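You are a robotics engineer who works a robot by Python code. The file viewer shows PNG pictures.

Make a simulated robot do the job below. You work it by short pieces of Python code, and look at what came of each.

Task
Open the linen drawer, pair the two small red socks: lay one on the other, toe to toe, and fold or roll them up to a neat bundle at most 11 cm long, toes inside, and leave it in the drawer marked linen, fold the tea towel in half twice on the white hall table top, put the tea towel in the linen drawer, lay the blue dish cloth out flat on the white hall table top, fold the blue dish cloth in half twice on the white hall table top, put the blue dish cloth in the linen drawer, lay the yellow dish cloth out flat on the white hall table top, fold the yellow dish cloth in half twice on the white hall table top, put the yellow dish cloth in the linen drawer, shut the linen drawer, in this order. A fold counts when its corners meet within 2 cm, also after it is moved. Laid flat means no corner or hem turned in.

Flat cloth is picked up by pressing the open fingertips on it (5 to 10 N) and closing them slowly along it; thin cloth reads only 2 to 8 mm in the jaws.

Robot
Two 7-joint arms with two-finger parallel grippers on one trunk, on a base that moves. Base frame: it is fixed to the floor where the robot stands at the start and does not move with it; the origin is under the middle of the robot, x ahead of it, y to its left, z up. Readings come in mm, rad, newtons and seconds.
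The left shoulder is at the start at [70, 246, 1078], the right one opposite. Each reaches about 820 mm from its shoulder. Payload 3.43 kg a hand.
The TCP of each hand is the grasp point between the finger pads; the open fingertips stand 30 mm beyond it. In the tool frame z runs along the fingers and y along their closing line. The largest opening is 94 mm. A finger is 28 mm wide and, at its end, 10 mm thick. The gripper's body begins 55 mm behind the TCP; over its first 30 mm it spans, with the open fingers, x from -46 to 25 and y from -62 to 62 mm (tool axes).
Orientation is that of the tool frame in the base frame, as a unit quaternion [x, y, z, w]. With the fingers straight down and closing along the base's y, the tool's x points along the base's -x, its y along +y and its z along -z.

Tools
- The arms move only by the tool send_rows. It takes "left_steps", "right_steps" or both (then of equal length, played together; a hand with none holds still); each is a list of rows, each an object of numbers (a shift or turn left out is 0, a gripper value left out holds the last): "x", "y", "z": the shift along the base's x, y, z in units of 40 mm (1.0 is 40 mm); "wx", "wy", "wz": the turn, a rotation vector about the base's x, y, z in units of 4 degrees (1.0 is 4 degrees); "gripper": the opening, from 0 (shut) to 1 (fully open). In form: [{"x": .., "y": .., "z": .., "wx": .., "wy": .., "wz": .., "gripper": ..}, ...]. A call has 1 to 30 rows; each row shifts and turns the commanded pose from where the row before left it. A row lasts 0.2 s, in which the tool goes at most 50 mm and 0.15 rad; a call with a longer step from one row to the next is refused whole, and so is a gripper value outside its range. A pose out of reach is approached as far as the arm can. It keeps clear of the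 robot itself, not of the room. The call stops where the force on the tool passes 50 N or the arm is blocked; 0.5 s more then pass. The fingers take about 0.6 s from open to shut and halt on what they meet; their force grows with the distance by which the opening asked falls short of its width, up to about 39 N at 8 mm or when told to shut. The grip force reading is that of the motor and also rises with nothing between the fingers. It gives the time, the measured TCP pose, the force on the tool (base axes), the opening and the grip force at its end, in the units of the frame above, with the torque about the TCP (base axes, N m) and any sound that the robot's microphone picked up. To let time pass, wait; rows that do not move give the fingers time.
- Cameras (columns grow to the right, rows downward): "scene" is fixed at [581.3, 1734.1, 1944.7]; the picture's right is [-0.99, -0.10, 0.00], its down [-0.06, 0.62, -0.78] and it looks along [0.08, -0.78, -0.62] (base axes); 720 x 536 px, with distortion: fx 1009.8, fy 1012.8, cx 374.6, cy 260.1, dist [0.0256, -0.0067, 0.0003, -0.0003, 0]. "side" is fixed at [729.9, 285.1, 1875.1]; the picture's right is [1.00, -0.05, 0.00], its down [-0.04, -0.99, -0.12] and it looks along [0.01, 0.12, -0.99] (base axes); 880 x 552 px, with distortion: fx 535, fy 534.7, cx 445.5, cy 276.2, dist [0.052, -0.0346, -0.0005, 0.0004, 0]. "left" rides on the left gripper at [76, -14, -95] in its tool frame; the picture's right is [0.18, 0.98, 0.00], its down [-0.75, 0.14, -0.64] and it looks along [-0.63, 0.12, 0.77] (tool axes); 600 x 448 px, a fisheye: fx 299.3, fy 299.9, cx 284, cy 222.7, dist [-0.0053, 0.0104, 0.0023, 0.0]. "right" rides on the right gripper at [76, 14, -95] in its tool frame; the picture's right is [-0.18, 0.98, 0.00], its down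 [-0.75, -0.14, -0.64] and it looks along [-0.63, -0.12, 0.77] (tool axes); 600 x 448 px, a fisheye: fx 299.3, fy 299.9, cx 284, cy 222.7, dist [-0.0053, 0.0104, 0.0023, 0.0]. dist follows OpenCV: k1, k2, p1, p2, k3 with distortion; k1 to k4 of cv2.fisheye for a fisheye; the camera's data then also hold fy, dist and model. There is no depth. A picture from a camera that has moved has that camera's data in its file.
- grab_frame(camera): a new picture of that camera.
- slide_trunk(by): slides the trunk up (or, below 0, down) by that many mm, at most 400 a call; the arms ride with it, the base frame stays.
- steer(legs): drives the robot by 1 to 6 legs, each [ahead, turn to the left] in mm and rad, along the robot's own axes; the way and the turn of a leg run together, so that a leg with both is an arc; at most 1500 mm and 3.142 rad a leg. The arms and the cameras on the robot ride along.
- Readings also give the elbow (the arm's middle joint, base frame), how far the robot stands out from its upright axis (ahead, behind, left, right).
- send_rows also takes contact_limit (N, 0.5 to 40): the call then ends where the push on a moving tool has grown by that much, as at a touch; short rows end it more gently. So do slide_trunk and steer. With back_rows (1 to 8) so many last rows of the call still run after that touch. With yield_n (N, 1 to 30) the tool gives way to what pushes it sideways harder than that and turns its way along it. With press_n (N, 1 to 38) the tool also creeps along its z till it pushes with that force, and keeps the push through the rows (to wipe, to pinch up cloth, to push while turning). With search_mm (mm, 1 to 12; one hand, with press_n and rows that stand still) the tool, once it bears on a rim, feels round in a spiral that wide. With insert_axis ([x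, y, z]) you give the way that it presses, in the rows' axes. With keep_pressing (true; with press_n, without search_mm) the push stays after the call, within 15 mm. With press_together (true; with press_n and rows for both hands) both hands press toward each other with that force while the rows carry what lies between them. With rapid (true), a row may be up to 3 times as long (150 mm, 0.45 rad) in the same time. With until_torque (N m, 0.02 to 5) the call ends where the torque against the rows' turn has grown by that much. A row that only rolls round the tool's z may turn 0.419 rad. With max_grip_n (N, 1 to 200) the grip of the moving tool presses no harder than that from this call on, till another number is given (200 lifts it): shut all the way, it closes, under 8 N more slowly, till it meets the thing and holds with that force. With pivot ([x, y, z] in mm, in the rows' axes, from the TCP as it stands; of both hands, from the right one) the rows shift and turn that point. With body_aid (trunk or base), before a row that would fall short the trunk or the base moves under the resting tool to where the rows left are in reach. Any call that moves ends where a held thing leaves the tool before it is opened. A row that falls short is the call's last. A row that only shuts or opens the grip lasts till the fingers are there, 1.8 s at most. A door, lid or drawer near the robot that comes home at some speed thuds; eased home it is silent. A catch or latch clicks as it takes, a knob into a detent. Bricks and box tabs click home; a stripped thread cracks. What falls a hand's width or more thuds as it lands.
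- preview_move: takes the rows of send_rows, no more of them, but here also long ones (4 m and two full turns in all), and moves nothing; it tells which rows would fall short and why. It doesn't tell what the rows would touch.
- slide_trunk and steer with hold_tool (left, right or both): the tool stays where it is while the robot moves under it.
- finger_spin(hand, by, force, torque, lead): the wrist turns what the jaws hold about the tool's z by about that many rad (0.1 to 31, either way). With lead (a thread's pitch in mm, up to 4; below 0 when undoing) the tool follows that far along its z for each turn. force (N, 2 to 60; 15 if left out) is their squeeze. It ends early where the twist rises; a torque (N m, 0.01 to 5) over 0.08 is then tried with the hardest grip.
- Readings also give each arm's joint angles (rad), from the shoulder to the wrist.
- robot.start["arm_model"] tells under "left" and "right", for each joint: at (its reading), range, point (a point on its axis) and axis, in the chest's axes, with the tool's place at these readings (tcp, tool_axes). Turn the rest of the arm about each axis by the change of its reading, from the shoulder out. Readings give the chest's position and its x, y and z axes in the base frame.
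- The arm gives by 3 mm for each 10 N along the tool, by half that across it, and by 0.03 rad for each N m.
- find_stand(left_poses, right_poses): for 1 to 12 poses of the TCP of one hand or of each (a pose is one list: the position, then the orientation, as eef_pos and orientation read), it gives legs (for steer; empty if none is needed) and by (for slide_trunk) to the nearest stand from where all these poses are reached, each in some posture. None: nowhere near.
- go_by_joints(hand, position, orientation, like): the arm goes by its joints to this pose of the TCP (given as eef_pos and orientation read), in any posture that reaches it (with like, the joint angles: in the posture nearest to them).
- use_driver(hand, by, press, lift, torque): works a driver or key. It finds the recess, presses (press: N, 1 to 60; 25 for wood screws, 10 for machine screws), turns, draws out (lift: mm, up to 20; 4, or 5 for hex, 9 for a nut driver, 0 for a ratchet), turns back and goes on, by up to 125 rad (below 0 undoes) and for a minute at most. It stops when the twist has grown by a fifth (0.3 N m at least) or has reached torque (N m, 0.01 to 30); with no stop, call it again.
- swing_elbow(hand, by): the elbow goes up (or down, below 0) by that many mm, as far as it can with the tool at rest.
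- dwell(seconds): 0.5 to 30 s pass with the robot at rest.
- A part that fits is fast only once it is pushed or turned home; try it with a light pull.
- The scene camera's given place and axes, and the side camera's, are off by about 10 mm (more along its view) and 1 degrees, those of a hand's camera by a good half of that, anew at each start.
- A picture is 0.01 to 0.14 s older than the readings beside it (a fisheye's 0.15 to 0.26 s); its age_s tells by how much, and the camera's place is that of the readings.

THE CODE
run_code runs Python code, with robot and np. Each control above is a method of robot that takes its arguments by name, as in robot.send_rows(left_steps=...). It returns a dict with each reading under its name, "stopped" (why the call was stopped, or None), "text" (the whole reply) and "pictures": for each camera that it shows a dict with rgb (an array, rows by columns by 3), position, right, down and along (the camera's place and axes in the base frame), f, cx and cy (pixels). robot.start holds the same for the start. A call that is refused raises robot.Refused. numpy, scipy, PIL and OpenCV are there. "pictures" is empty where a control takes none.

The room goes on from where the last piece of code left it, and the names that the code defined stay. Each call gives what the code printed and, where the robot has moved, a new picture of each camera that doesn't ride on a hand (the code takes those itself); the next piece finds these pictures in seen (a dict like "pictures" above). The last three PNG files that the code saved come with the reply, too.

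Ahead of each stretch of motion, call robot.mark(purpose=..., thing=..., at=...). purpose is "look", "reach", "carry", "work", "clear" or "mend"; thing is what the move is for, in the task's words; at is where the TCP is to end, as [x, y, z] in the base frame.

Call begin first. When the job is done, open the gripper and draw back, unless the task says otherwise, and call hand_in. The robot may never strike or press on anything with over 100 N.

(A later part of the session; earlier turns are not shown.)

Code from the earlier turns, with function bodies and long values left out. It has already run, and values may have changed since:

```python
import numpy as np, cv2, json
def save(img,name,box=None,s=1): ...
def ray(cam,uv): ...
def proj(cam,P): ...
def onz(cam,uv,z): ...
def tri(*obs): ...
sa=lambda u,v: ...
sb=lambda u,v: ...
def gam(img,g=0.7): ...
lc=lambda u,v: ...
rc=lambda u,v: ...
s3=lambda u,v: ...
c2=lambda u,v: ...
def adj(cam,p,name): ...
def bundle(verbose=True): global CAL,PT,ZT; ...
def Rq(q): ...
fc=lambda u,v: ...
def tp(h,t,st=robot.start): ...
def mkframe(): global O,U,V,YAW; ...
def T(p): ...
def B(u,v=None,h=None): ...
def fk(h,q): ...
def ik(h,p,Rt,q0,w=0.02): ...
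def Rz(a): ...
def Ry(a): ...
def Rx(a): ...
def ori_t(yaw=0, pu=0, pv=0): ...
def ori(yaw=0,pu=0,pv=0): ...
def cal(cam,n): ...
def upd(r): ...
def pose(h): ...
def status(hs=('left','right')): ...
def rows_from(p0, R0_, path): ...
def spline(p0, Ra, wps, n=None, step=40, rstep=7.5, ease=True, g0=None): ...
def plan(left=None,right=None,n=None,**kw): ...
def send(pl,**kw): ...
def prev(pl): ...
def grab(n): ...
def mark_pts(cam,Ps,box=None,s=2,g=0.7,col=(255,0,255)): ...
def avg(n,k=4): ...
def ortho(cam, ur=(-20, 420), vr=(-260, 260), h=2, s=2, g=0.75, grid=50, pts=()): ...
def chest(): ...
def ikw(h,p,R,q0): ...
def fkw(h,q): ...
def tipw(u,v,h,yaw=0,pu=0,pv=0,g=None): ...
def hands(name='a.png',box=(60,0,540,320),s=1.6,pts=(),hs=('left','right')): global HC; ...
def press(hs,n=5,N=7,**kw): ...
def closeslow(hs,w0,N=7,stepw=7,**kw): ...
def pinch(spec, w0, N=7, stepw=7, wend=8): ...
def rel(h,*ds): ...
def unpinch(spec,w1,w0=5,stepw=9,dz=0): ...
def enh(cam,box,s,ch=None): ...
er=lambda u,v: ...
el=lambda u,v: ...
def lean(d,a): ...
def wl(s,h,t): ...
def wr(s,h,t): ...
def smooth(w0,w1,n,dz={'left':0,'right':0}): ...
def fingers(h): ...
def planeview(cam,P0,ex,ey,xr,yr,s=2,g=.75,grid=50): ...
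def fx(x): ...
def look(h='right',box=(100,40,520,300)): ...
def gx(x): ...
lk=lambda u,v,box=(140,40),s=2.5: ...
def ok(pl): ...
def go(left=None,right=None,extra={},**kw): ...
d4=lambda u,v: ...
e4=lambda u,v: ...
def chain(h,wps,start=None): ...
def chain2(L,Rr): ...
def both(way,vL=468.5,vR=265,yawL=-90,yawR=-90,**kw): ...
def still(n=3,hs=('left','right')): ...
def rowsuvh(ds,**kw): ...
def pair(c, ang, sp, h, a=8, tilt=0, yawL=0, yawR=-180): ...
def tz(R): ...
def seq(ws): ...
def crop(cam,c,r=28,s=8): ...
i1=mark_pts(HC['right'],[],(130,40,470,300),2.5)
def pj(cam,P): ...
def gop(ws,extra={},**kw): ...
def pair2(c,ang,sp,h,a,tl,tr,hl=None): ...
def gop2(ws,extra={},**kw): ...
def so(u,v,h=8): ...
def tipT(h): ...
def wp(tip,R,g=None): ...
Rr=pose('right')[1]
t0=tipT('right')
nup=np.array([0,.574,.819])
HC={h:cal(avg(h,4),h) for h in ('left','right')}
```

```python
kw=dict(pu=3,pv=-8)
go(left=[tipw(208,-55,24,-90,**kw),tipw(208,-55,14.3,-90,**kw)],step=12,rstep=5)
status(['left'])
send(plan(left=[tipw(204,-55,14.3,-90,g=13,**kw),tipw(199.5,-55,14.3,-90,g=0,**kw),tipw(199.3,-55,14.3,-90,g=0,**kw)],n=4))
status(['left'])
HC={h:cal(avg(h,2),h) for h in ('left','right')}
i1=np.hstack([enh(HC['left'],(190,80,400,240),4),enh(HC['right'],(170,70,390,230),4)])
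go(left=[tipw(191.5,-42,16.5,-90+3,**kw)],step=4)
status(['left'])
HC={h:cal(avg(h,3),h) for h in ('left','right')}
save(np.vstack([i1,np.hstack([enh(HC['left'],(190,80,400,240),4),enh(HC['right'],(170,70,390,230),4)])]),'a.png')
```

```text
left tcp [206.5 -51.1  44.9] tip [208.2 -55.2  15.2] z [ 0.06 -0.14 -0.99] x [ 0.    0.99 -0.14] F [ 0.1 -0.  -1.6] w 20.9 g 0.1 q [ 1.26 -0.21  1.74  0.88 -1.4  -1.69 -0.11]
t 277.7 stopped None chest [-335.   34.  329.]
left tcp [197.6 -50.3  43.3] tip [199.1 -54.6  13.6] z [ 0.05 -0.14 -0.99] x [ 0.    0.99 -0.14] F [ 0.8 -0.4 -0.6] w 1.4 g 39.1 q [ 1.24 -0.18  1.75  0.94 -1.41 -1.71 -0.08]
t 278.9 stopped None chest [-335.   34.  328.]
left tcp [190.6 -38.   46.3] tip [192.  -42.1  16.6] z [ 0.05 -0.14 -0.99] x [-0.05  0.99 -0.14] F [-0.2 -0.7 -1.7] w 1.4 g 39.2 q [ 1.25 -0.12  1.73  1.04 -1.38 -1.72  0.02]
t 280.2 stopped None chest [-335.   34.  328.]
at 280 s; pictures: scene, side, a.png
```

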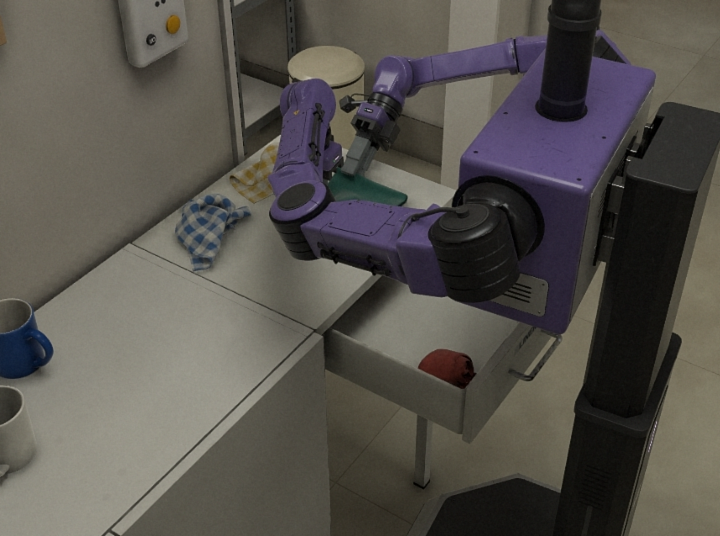

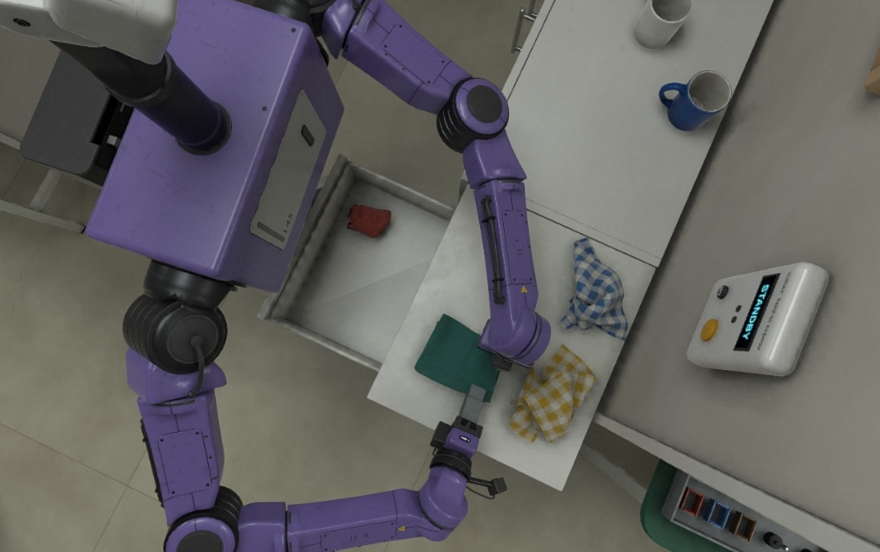

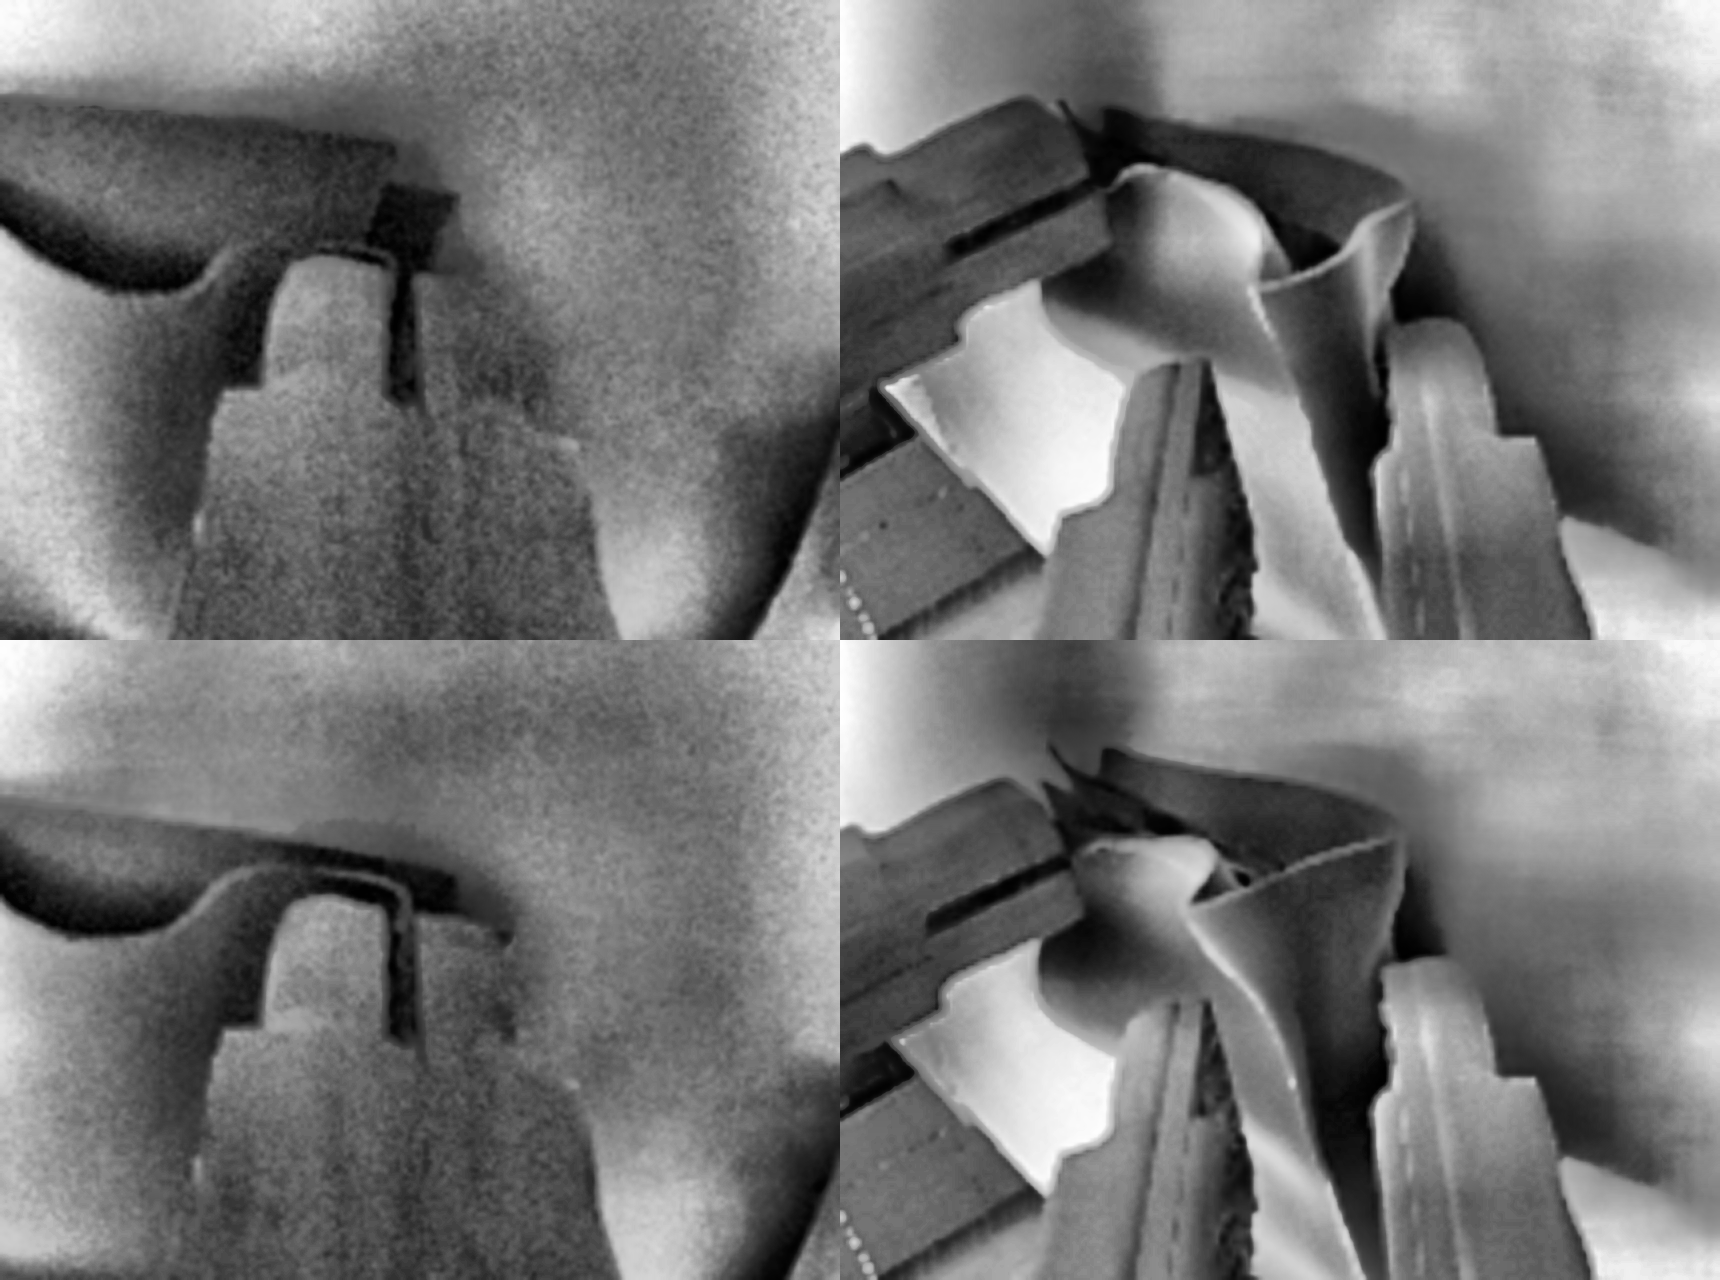

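```python
robot.mark(purpose='mend',thing='tea towel',at=list(map(float,B(143,-159,31))))
Rt=ori(-180,0,55);t1=tipT('right')
go(right=[wp((145,t1[1],t1[2]+.3),Rt)],step=12)
status(['right'])
HC={h:cal(avg(h,2),h) for h in ('left','right')};i1=enh(HC['right'],(150,50,400,250),3.4)
t1=tipT('right')
send(plan(right=[wp(t1-nup*4,Rt,12),wp(t1-nup*7.3,Rt,0),wp(t1-nup*7.4,Rt,0)],n=4))
status(['right'])
HC={h:cal(avg(h,2),h) for h in ('left','right')}
save(np.hstack([i1,enh(HC['right'],(150,50,400,250),3.4)]),'a.png');save(enh(HC['left'],(150,60,400,260),3.4),'b.png')
```

```text
right tcp [ 144.7 -154.    38.4] tip [ 144.7 -129.5   21.1] z [-0.    0.82 -0.57] x [1. 0. 0.] F [ 2.  -1.5  0.1] w 20.2 g 0.1 q [ 0.6   1.31  2.15  1.81  2.    1.07 -0.21]
t 281.5 stopped None chest [-335.   34.  328.]
right tcp [ 145.1 -158.    32.8] tip [ 145.  -133.4   15.6] z [-0.    0.82 -0.57] x [1. 0. 0.] F [ 1.9 -1.4  0.8] w 7.2 g 19.9 q [ 0.59  1.31  2.15  1.79  2.    1.08 -0.23]
t 282.5 stopped None chest [-335.   34.  328.]
at 282 s; pictures: scene, side, a.png, b.png
```

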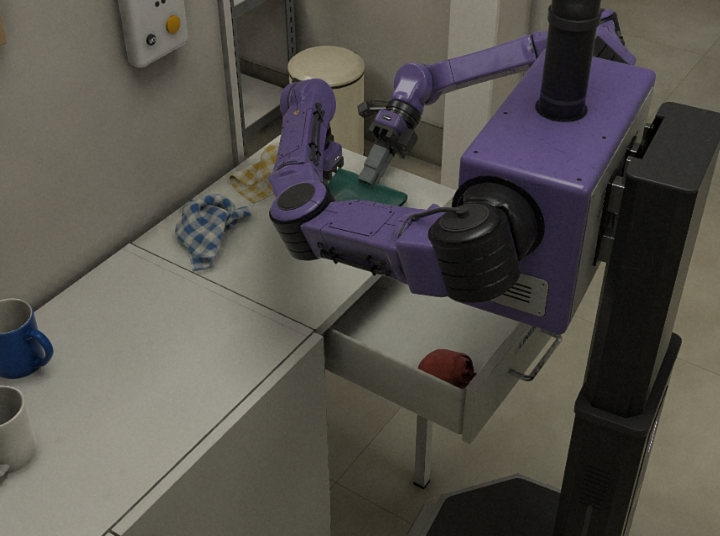

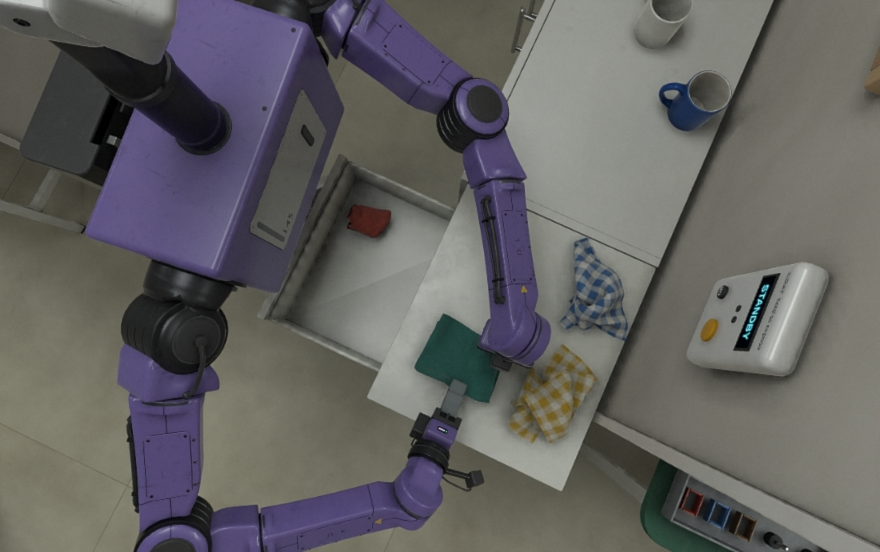

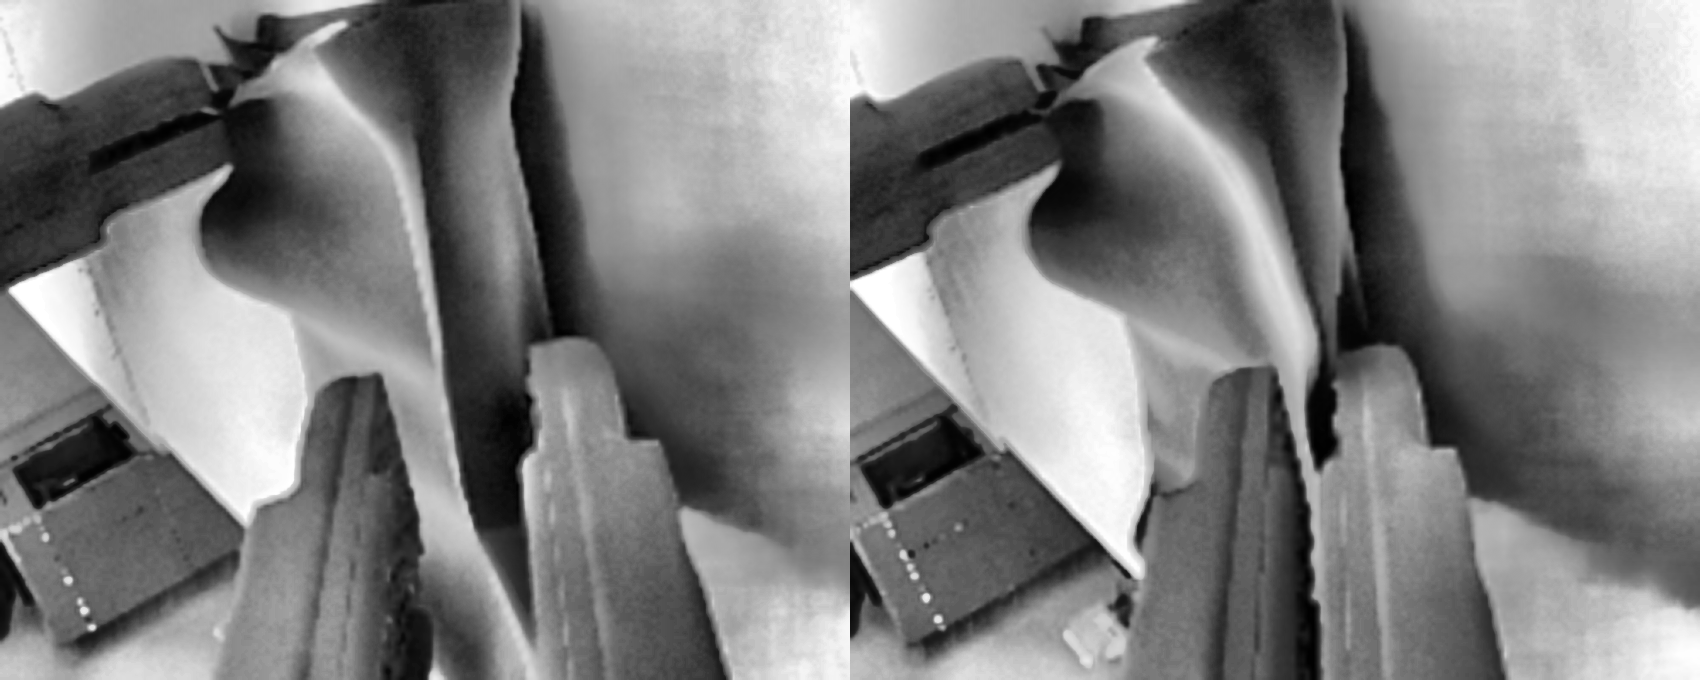

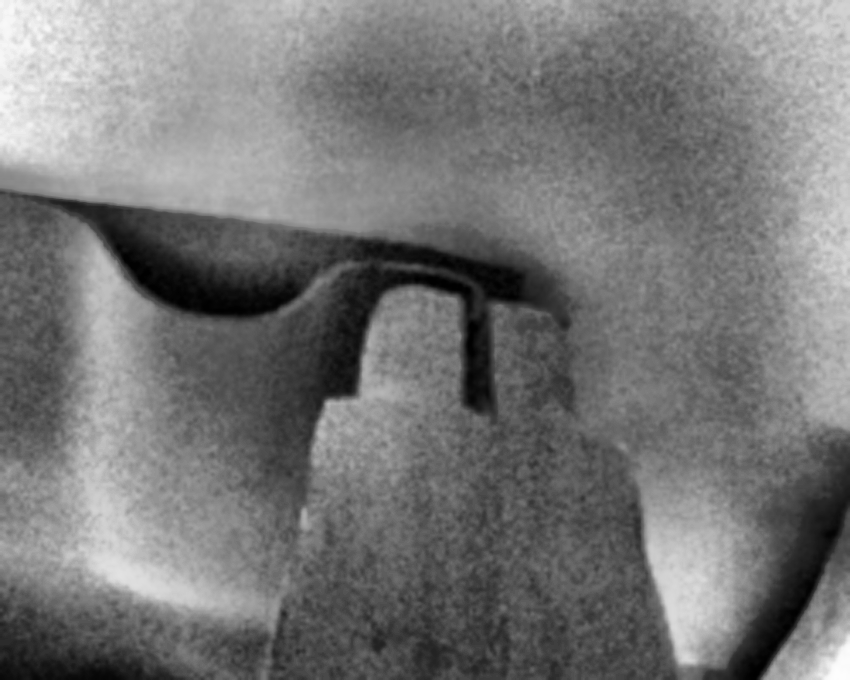

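```python
go(left=[tipw(197,-42,15.5,-90,**kw)],n=2)
unpinch({'left':(1,0)},18,w0=2,stepw=8)
go(left=[tipw(205,-40,38,-90,**kw),tipw(185,40,70,-85),tipw(160,170,80,-75)])
def rt(u,v,h,t,g=None): return tipw(u,v,h,-180,0,t,g)
go(right=[rt(144,-135,45,60),rt(141,-122,85,72),rt(138,-80,115,82),rt(135,-25,112,88)],step=25)
status(['left','right'])
HC={h:cal(avg(h,3),h) for h in ('left','right')};C=cal(avg('scene',6),'scene')
save(np.hstack([mark_pts(HC['left'],[],(100,150,500,400),2),mark_pts(HC['right'],[],(150,0,550,250),2)]),'a.png')
save(enh(C,(250,130,400,260),6),'b.png')
```

```text
left tcp [159.8 170.1 109.6] tip [159.8 170.   79.6] z [-0. -0. -1.] x [-0.25  0.97 -0.  ] F [ 0.2 -1.6 -0.4] w 17.6 g 0.1 q [ 1.35  0.5   1.75  1.63 -1.08 -2.04  0.35]
right tcp [134.9 -54.8 112.9] tip [134.9 -24.9 111.8] z [ 0.    1.   -0.04] x [ 1. -0. -0.] F [ 3.3 -3.9  1.8] w 6.8 g 18.8 q [ 0.5   1.14  2.22  1.84  2.57  0.99 -0.55]
t 287.9 stopped None chest [-335.   35.  330.]
at 289 s; pictures: scene, side, a.png, b.png
```

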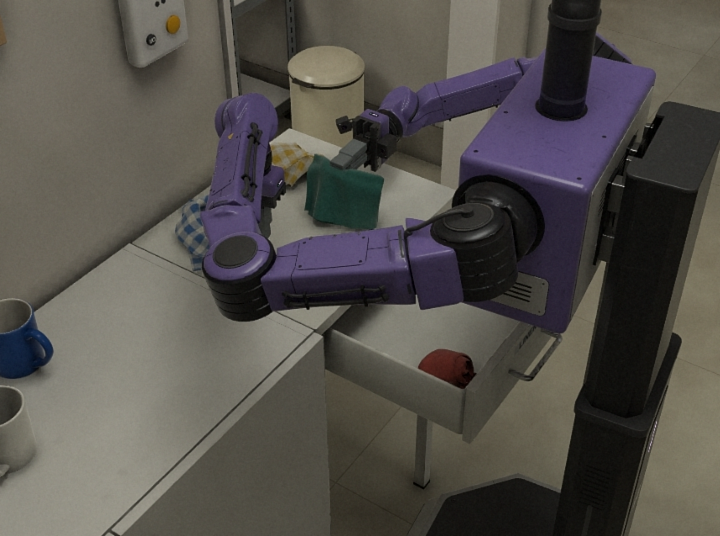

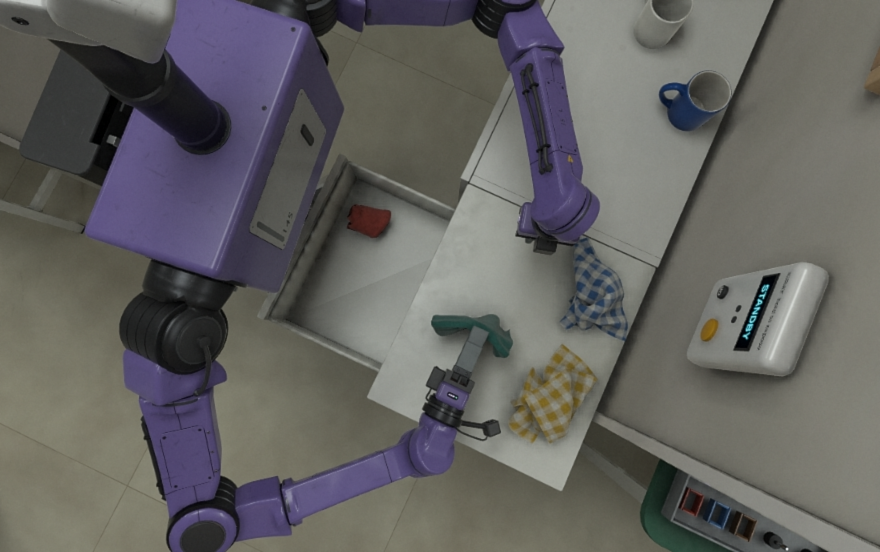

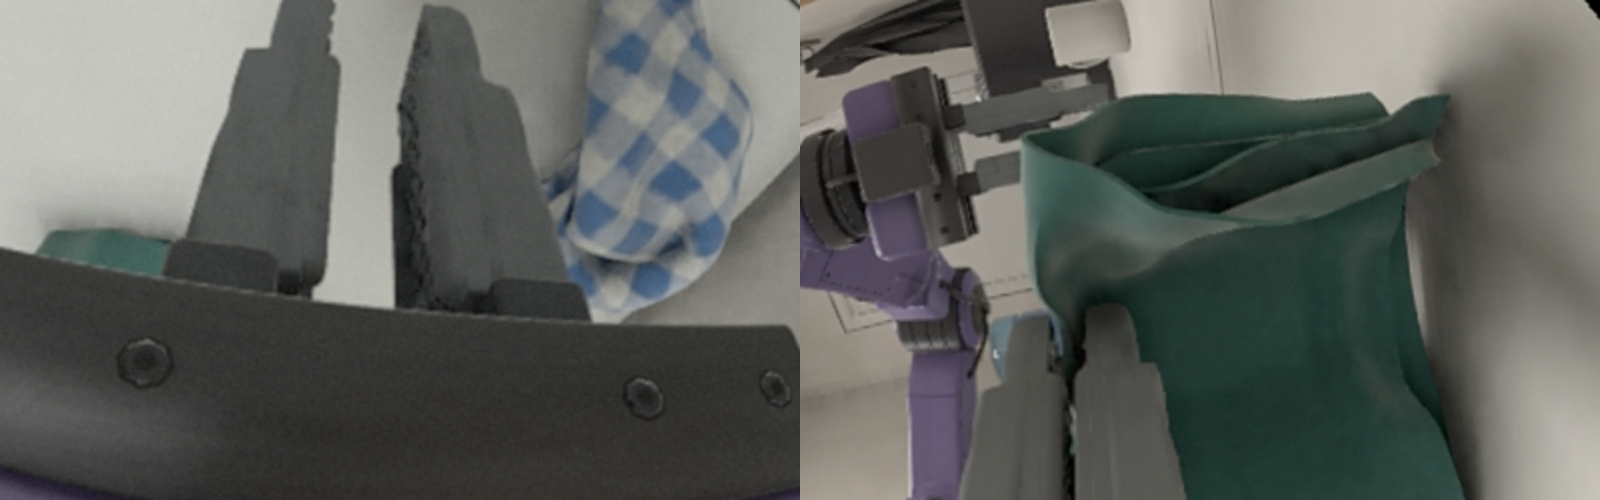

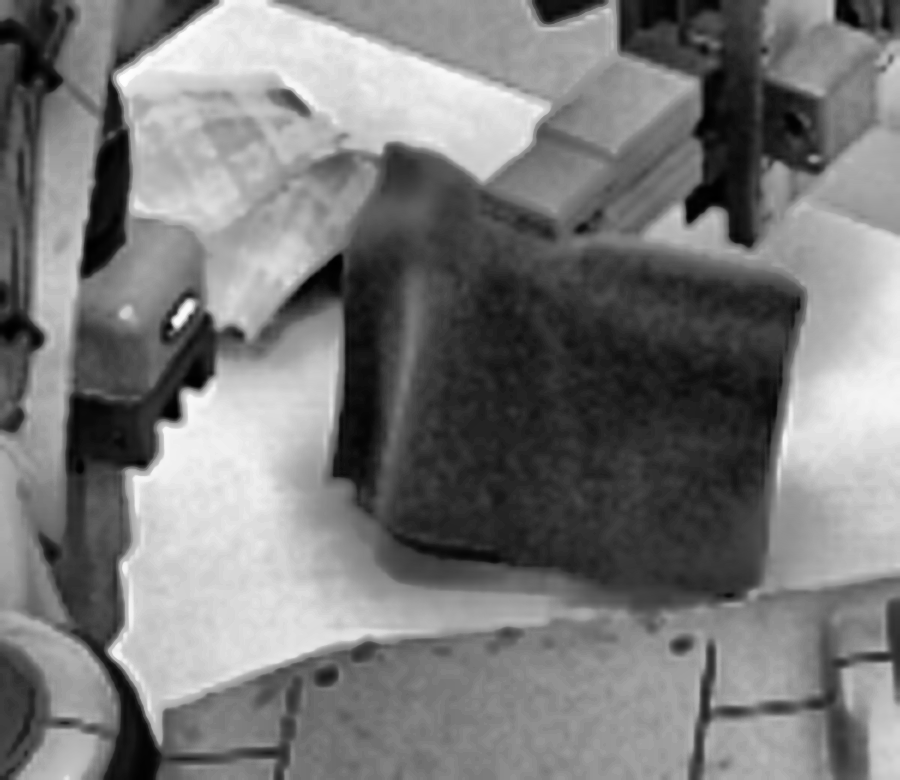

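```python
go(right=[rt(135,-45,105,86),rt(135,-80,99,84),rt(135,-120,92,82)],step=18)
status(['right'])
HC={h:cal(avg(h,3),h) for h in ('left','right')};C=cal(avg('scene',6),'scene');S=cal(avg('side',3),'side')
save(np.hstack([mark_pts(HC['right'],[],(150,0,550,300),2.4),ortho(S,(30,270),(-190,-10),h=30,s=3)]),'a.png')
save(enh(C,(280,120,430,250),6),'b.png')
```

```text
right tcp [ 134.5 -149.8   95.8] tip [ 134.7 -120.1   91.8] z [ 0.01  0.99 -0.13] x [ 1.   -0.01 -0.  ] F [ 2.9 -3.   1.7] w 6.8 g 18.9 q [ 0.47  1.33  2.21  1.76  2.58  1.21 -0.7 ]
t 290.5 stopped None chest [-335.   34.  330.]
at 291 s; pictures: scene, side, a.png, b.png
```

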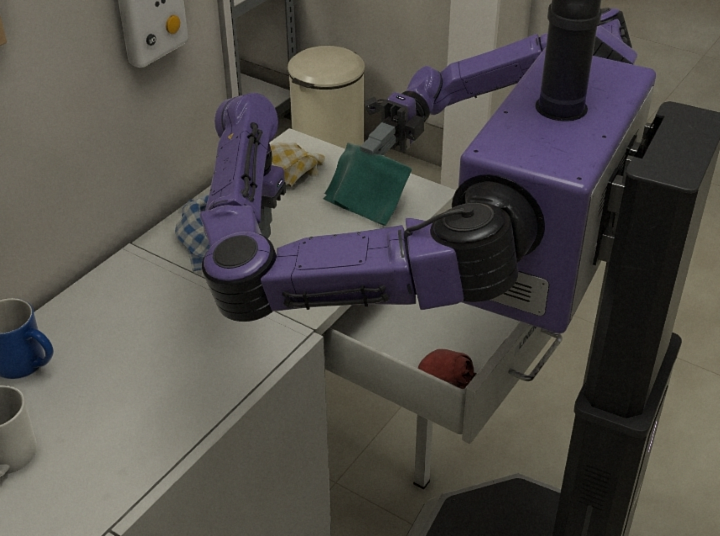

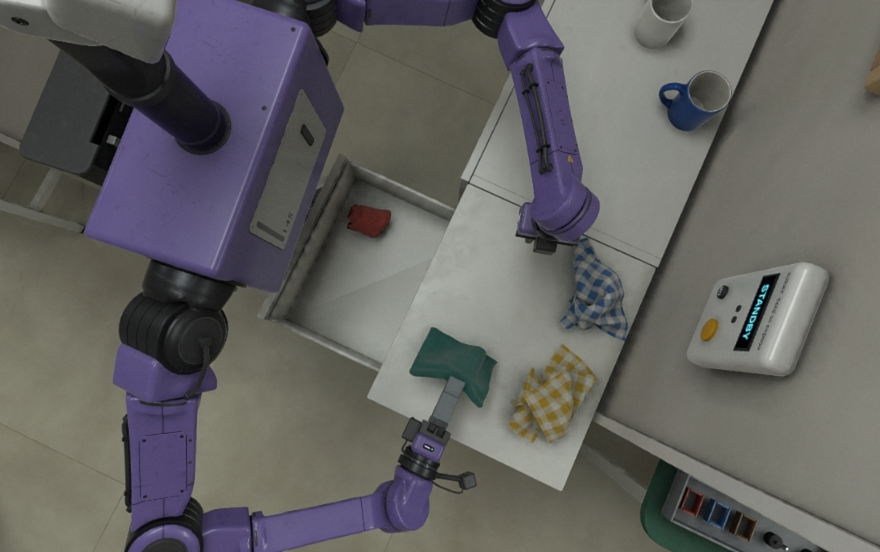

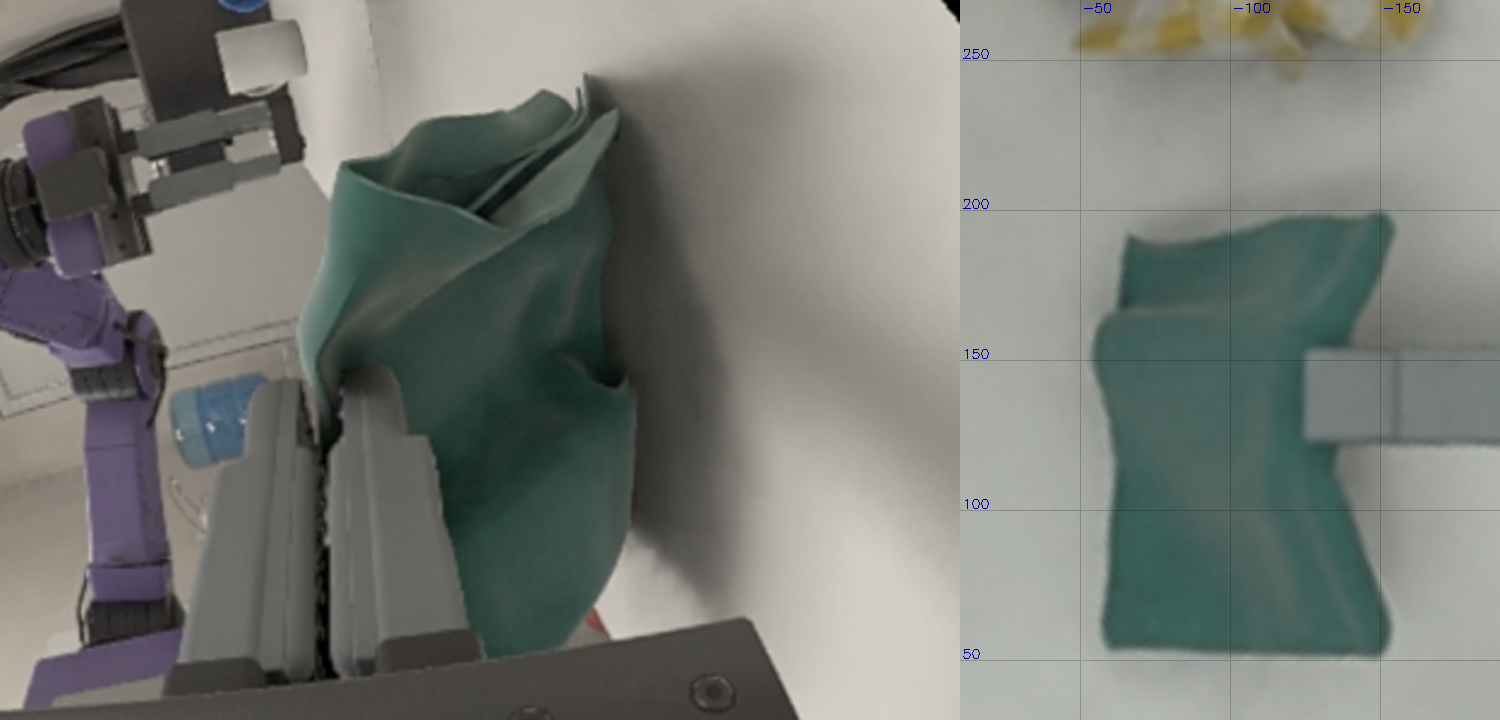

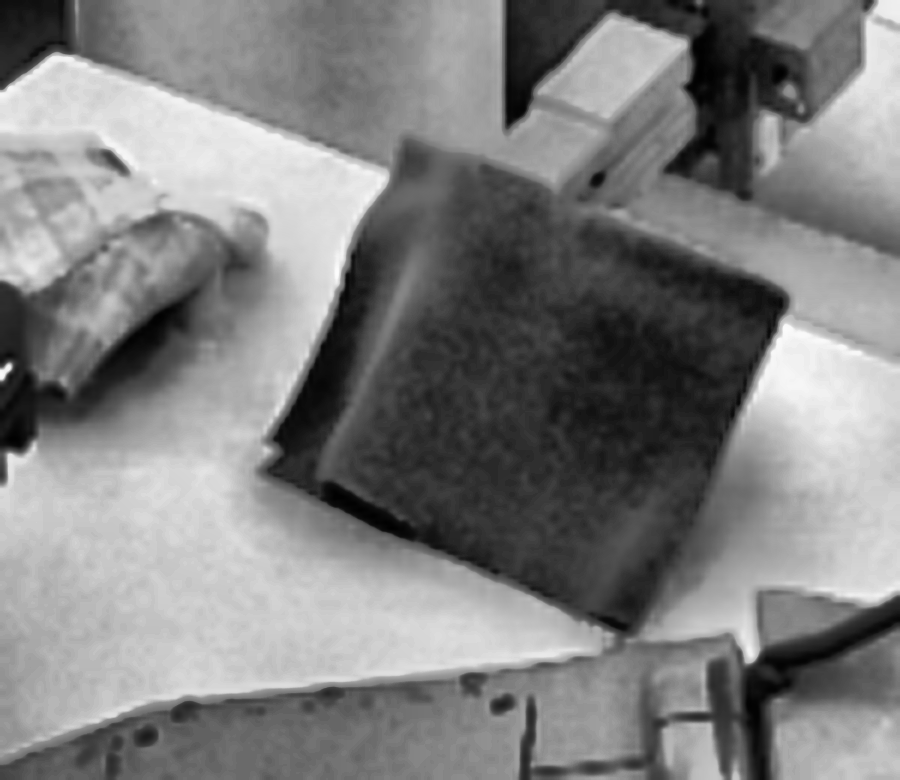

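```python
go(right=[rt(135,-142,82,80),rt(135,-162,64,78),rt(135,-182,41,76),rt(135,-195,24,73),rt(135,-200,17.5,72)],step=16)
status(['right'])
HC={h:cal(avg(h,4),h) for h in ('left','right')};C=cal(avg('scene',8),'scene');S=cal(avg('side',6),'side')
save(np.hstack([enh(HC['right'],(180,20,400,200),4.5),ortho(S,(40,220),(-240,-60),h=10,s=4.5)[...,1]]) if enh(HC['right'],(180,20,400,200),4.5).ndim==2 else np.hstack([enh(HC['right'],(180,20,400,200),4.5),ortho(S,(40,220),(-240,-60),h=10,s=4.5)]),'a.png')
save(enh(C,(310,140,440,240),7),'b.png')
```

```text
right tcp [ 135.2 -229.1   26.8] tip [ 135.1 -200.6   17.4] z [-0.    0.95 -0.31] x [ 1.  0. -0.] F [ 2.5 -2.   1.6] w 6.8 g 19.2 q [ 0.48  1.35  2.12  1.54  2.4   1.37 -0.83]
t 292.8 stopped None chest [-335.   34.  330.]
at 293 s; pictures: scene, side, a.png, b.png
```

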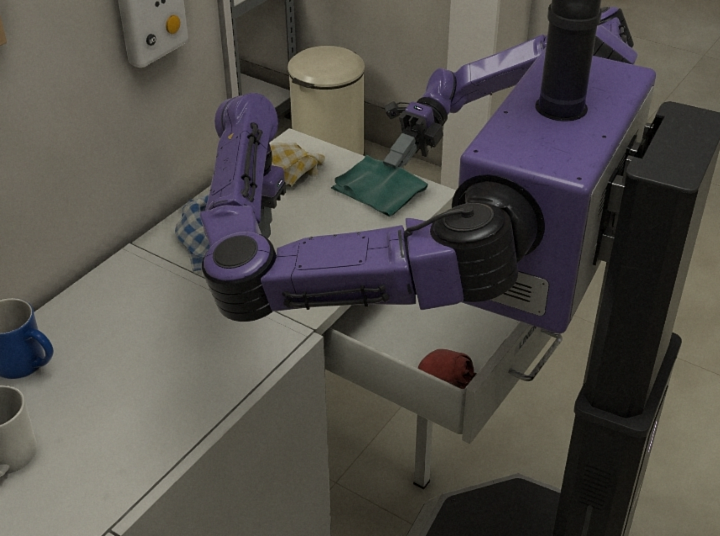

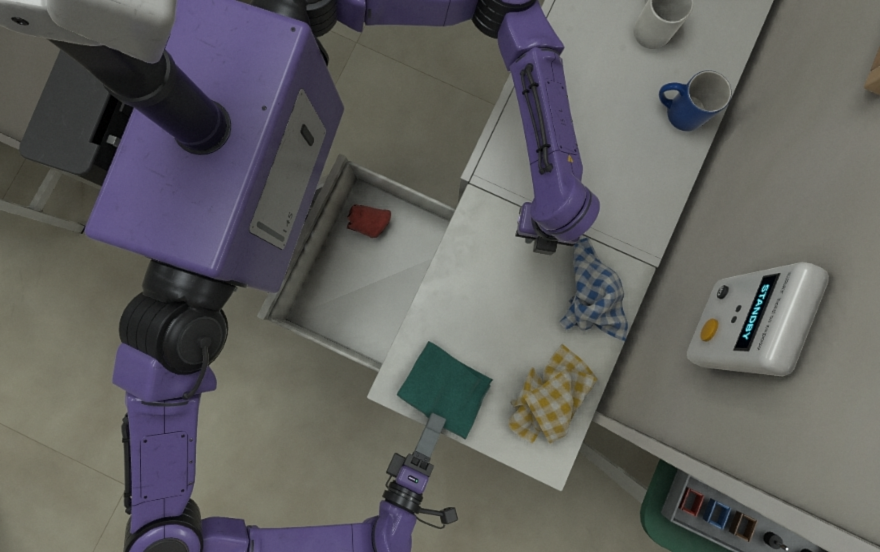

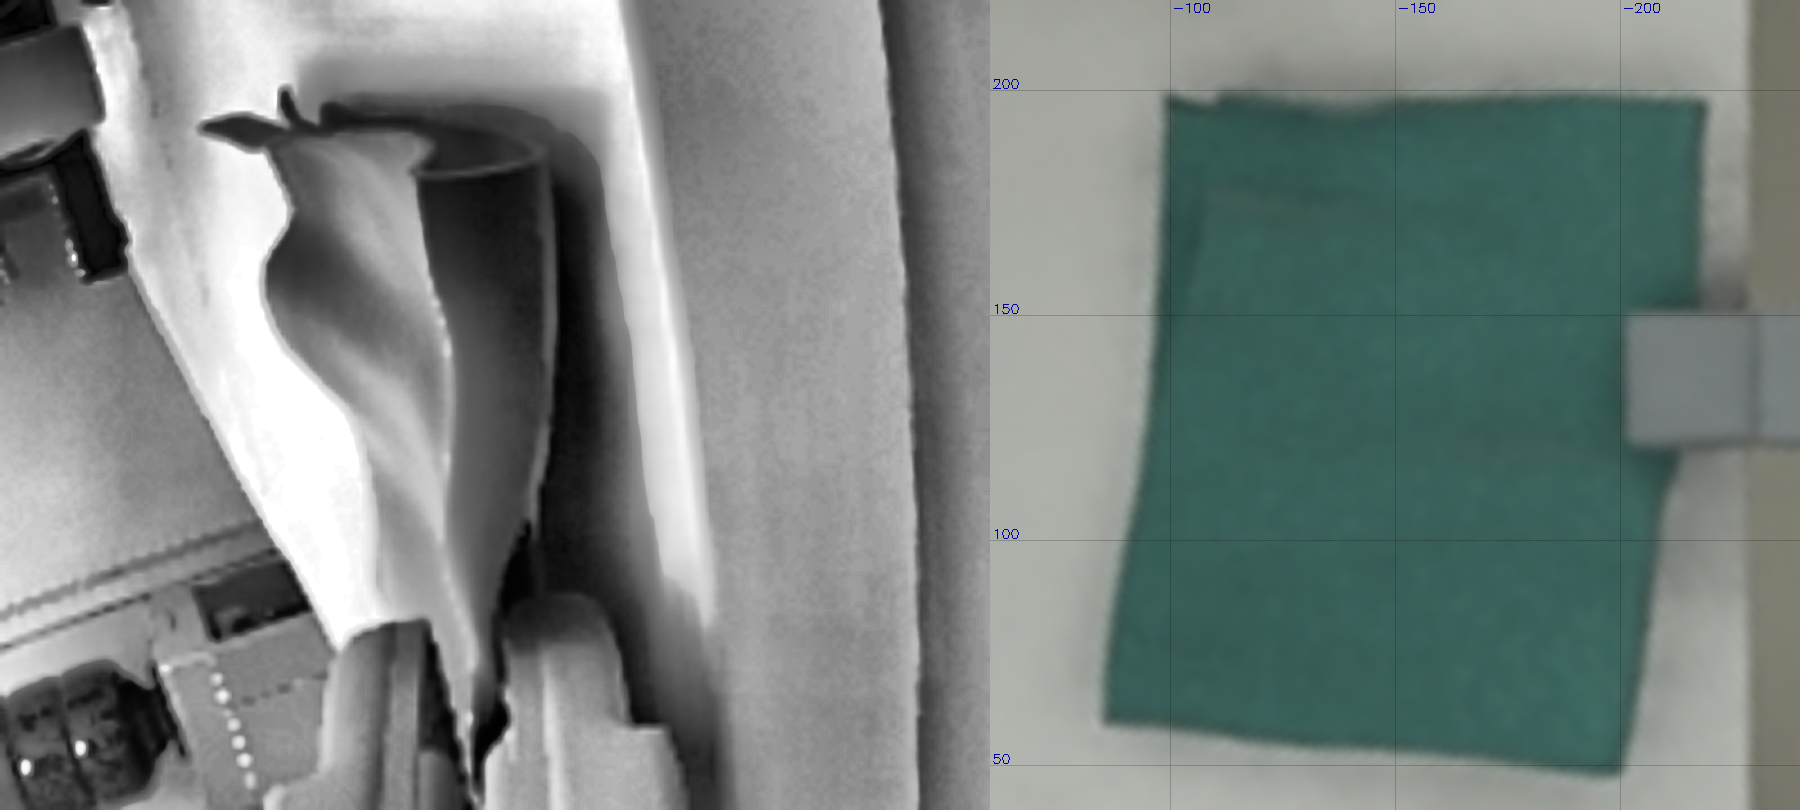

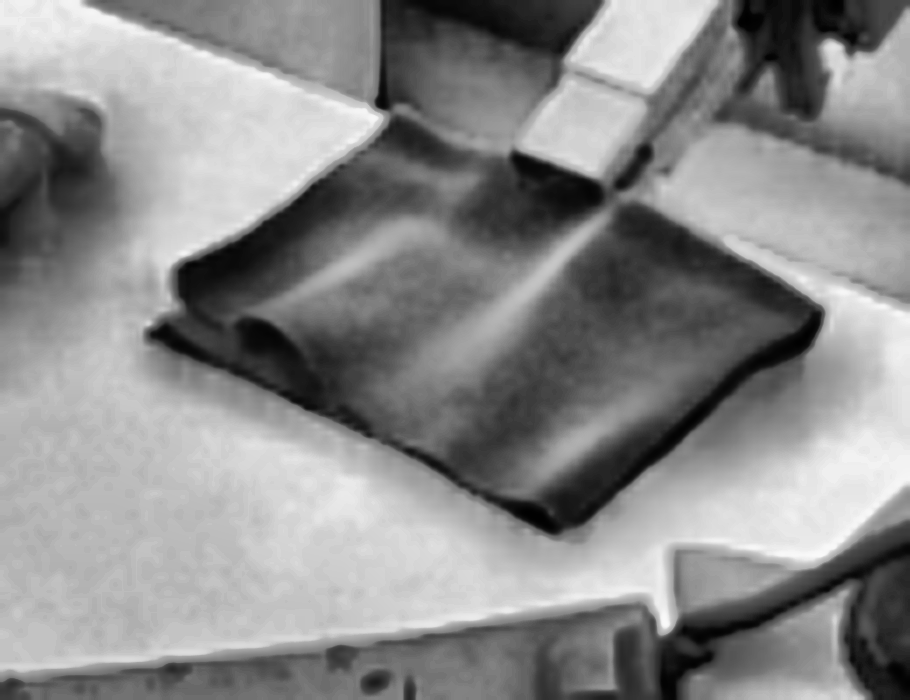

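```python
R8=cal(avg('right',8),'right')
save(np.hstack([crop(R8,(242,48),24,12),crop(C,(335,184),12,24),crop(S,so(198,-105),12,24)]),'a.png')
for nm,a,b,c in [('TL',(224,48),(334.3,178),so(199,-110)),('LR',(243,39.5),(330.7,187.5),so(199,-99.5))]:
    p,res=tri((R8,a),(C,b),(S,c));p2,r2=tri((R8,a),(C,b));print(nm,T(p).round(1),res,T(p2).round(1),r2)
print('TR',[T(onz(R8,(252,43),ZT+h)).round(1).tolist() for h in (3,4,6)])
```

```text
TL [ 197.9 -109.3   21.2] [1.2 1.5 0.4] [ 198.1 -109.3   21.2] [1.4 1.4]
LR [199.6 -99.4   5. ] [1.  1.3 0.4] [199.7 -99.1   5.1] [1.2 1.2]
TR [[196.3, -121.1, 3.0], [196.7, -126.1, 4.0], [197.5, -136.0, 6.0]]
at 293 s; pictures: a.png
```

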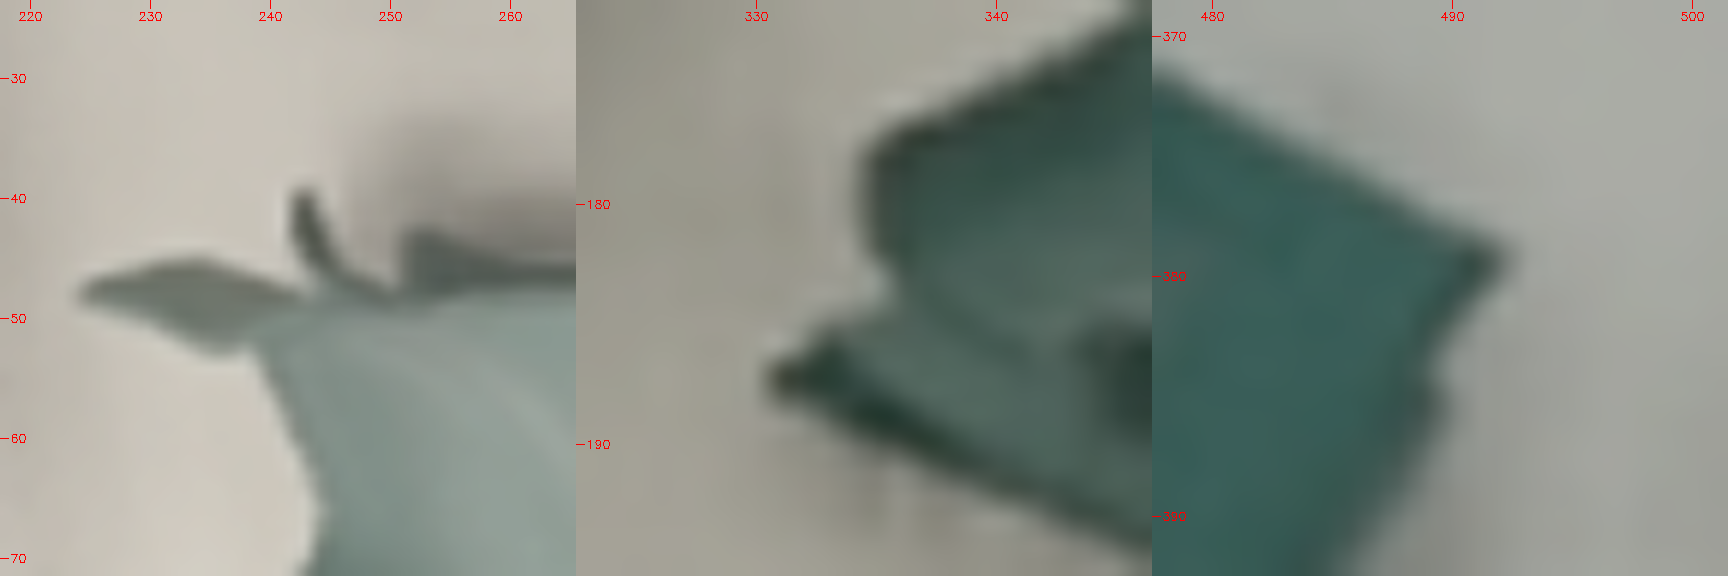

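```python
print(T(R8['position']).round(1))
for nm,p in [('LR',(243,39.3)),('TR',(251.3,43)),('TR2',(253,42.7))]:
    print(nm,[T(onz(R8,p,ZT+h)).round(1).tolist() for h in (3,4,5)])
R16=cal(avg('right',16),'right')
g=R16['rgb'][25:95,215:335].astype(float)
g=np.clip((g-20)/130,0,1)**.7*255
save(g.astype(np.uint8),'a.png',s=12)
save(planeview(R16,B(198,0,0),-V,np.array([0,0,1.]),(85,235),(-5,45),s=10,grid=10),'b.png')
```

```text
[ 213.4 -325.5   44.1]
LR [[198.4, -91.2, 3.0], [198.7, -96.9, 4.0], [199.1, -102.6, 5.0]]
TR [[196.2, -118.8, 3.0], [196.6, -123.8, 4.0], [197.0, -128.9, 5.0]]
TR2 [[196.6, -124.5, 3.0], [197.0, -129.4, 4.0], [197.4, -134.3, 5.0]]
at 293 s; pictures: a.png, b.png
```

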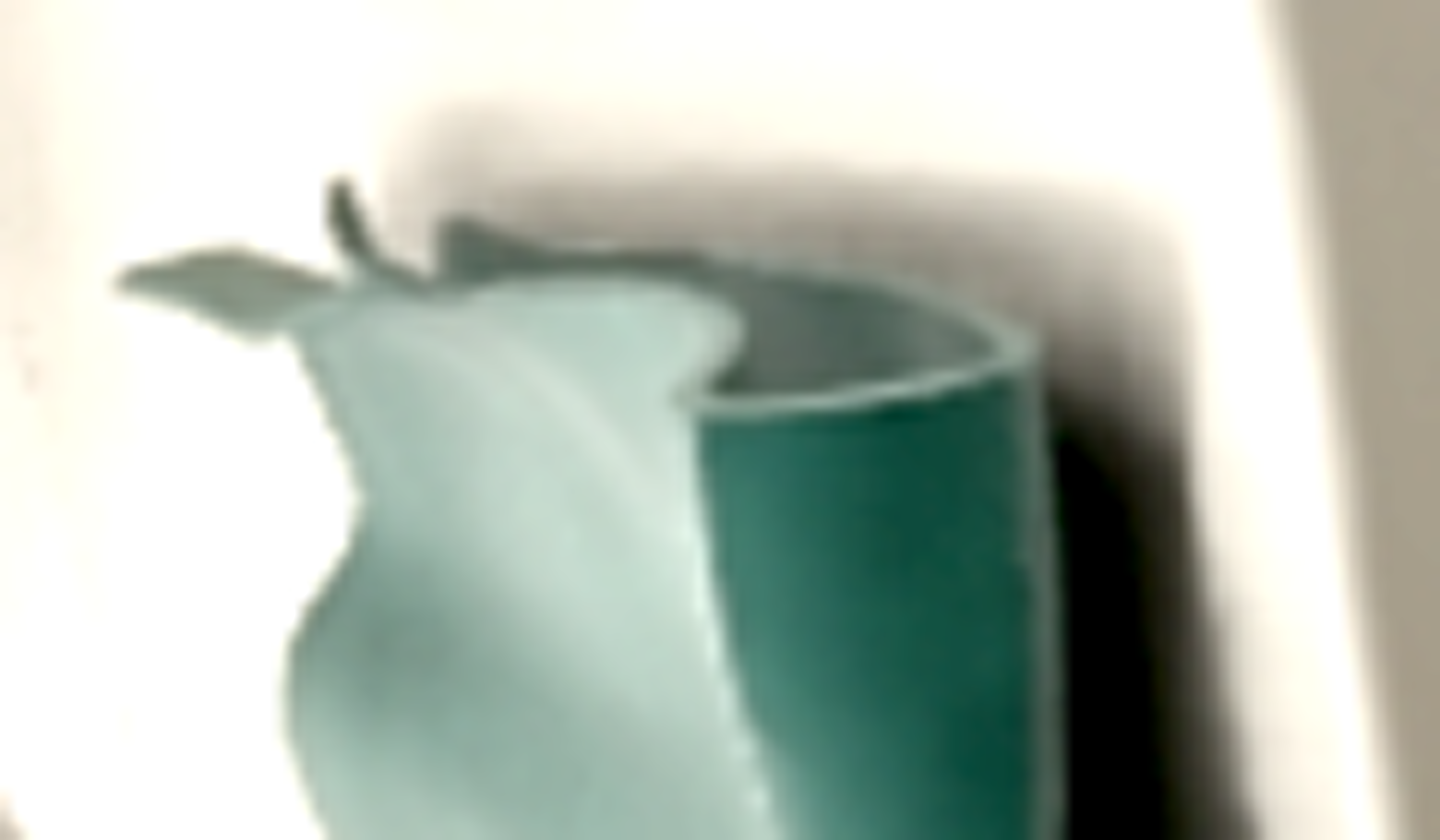

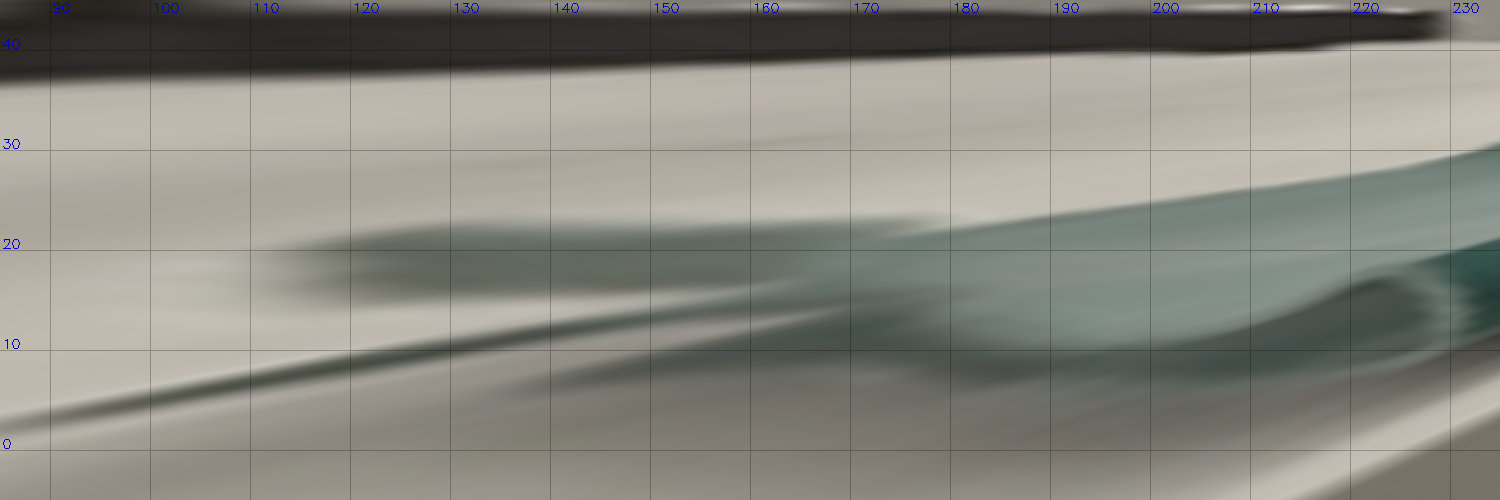

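```python
robot.mark(purpose='look',thing='tea towel',at=list(map(float,B(135,-225,66))))
go(right=[rt(135,-195,62,82)],step=14)
R8=cal(avg('right',6),'right')
save(enh(R8,(220,10,460,290),4),'a.png')
```

```text
at 294 s; pictures: scene, side, a.png
```

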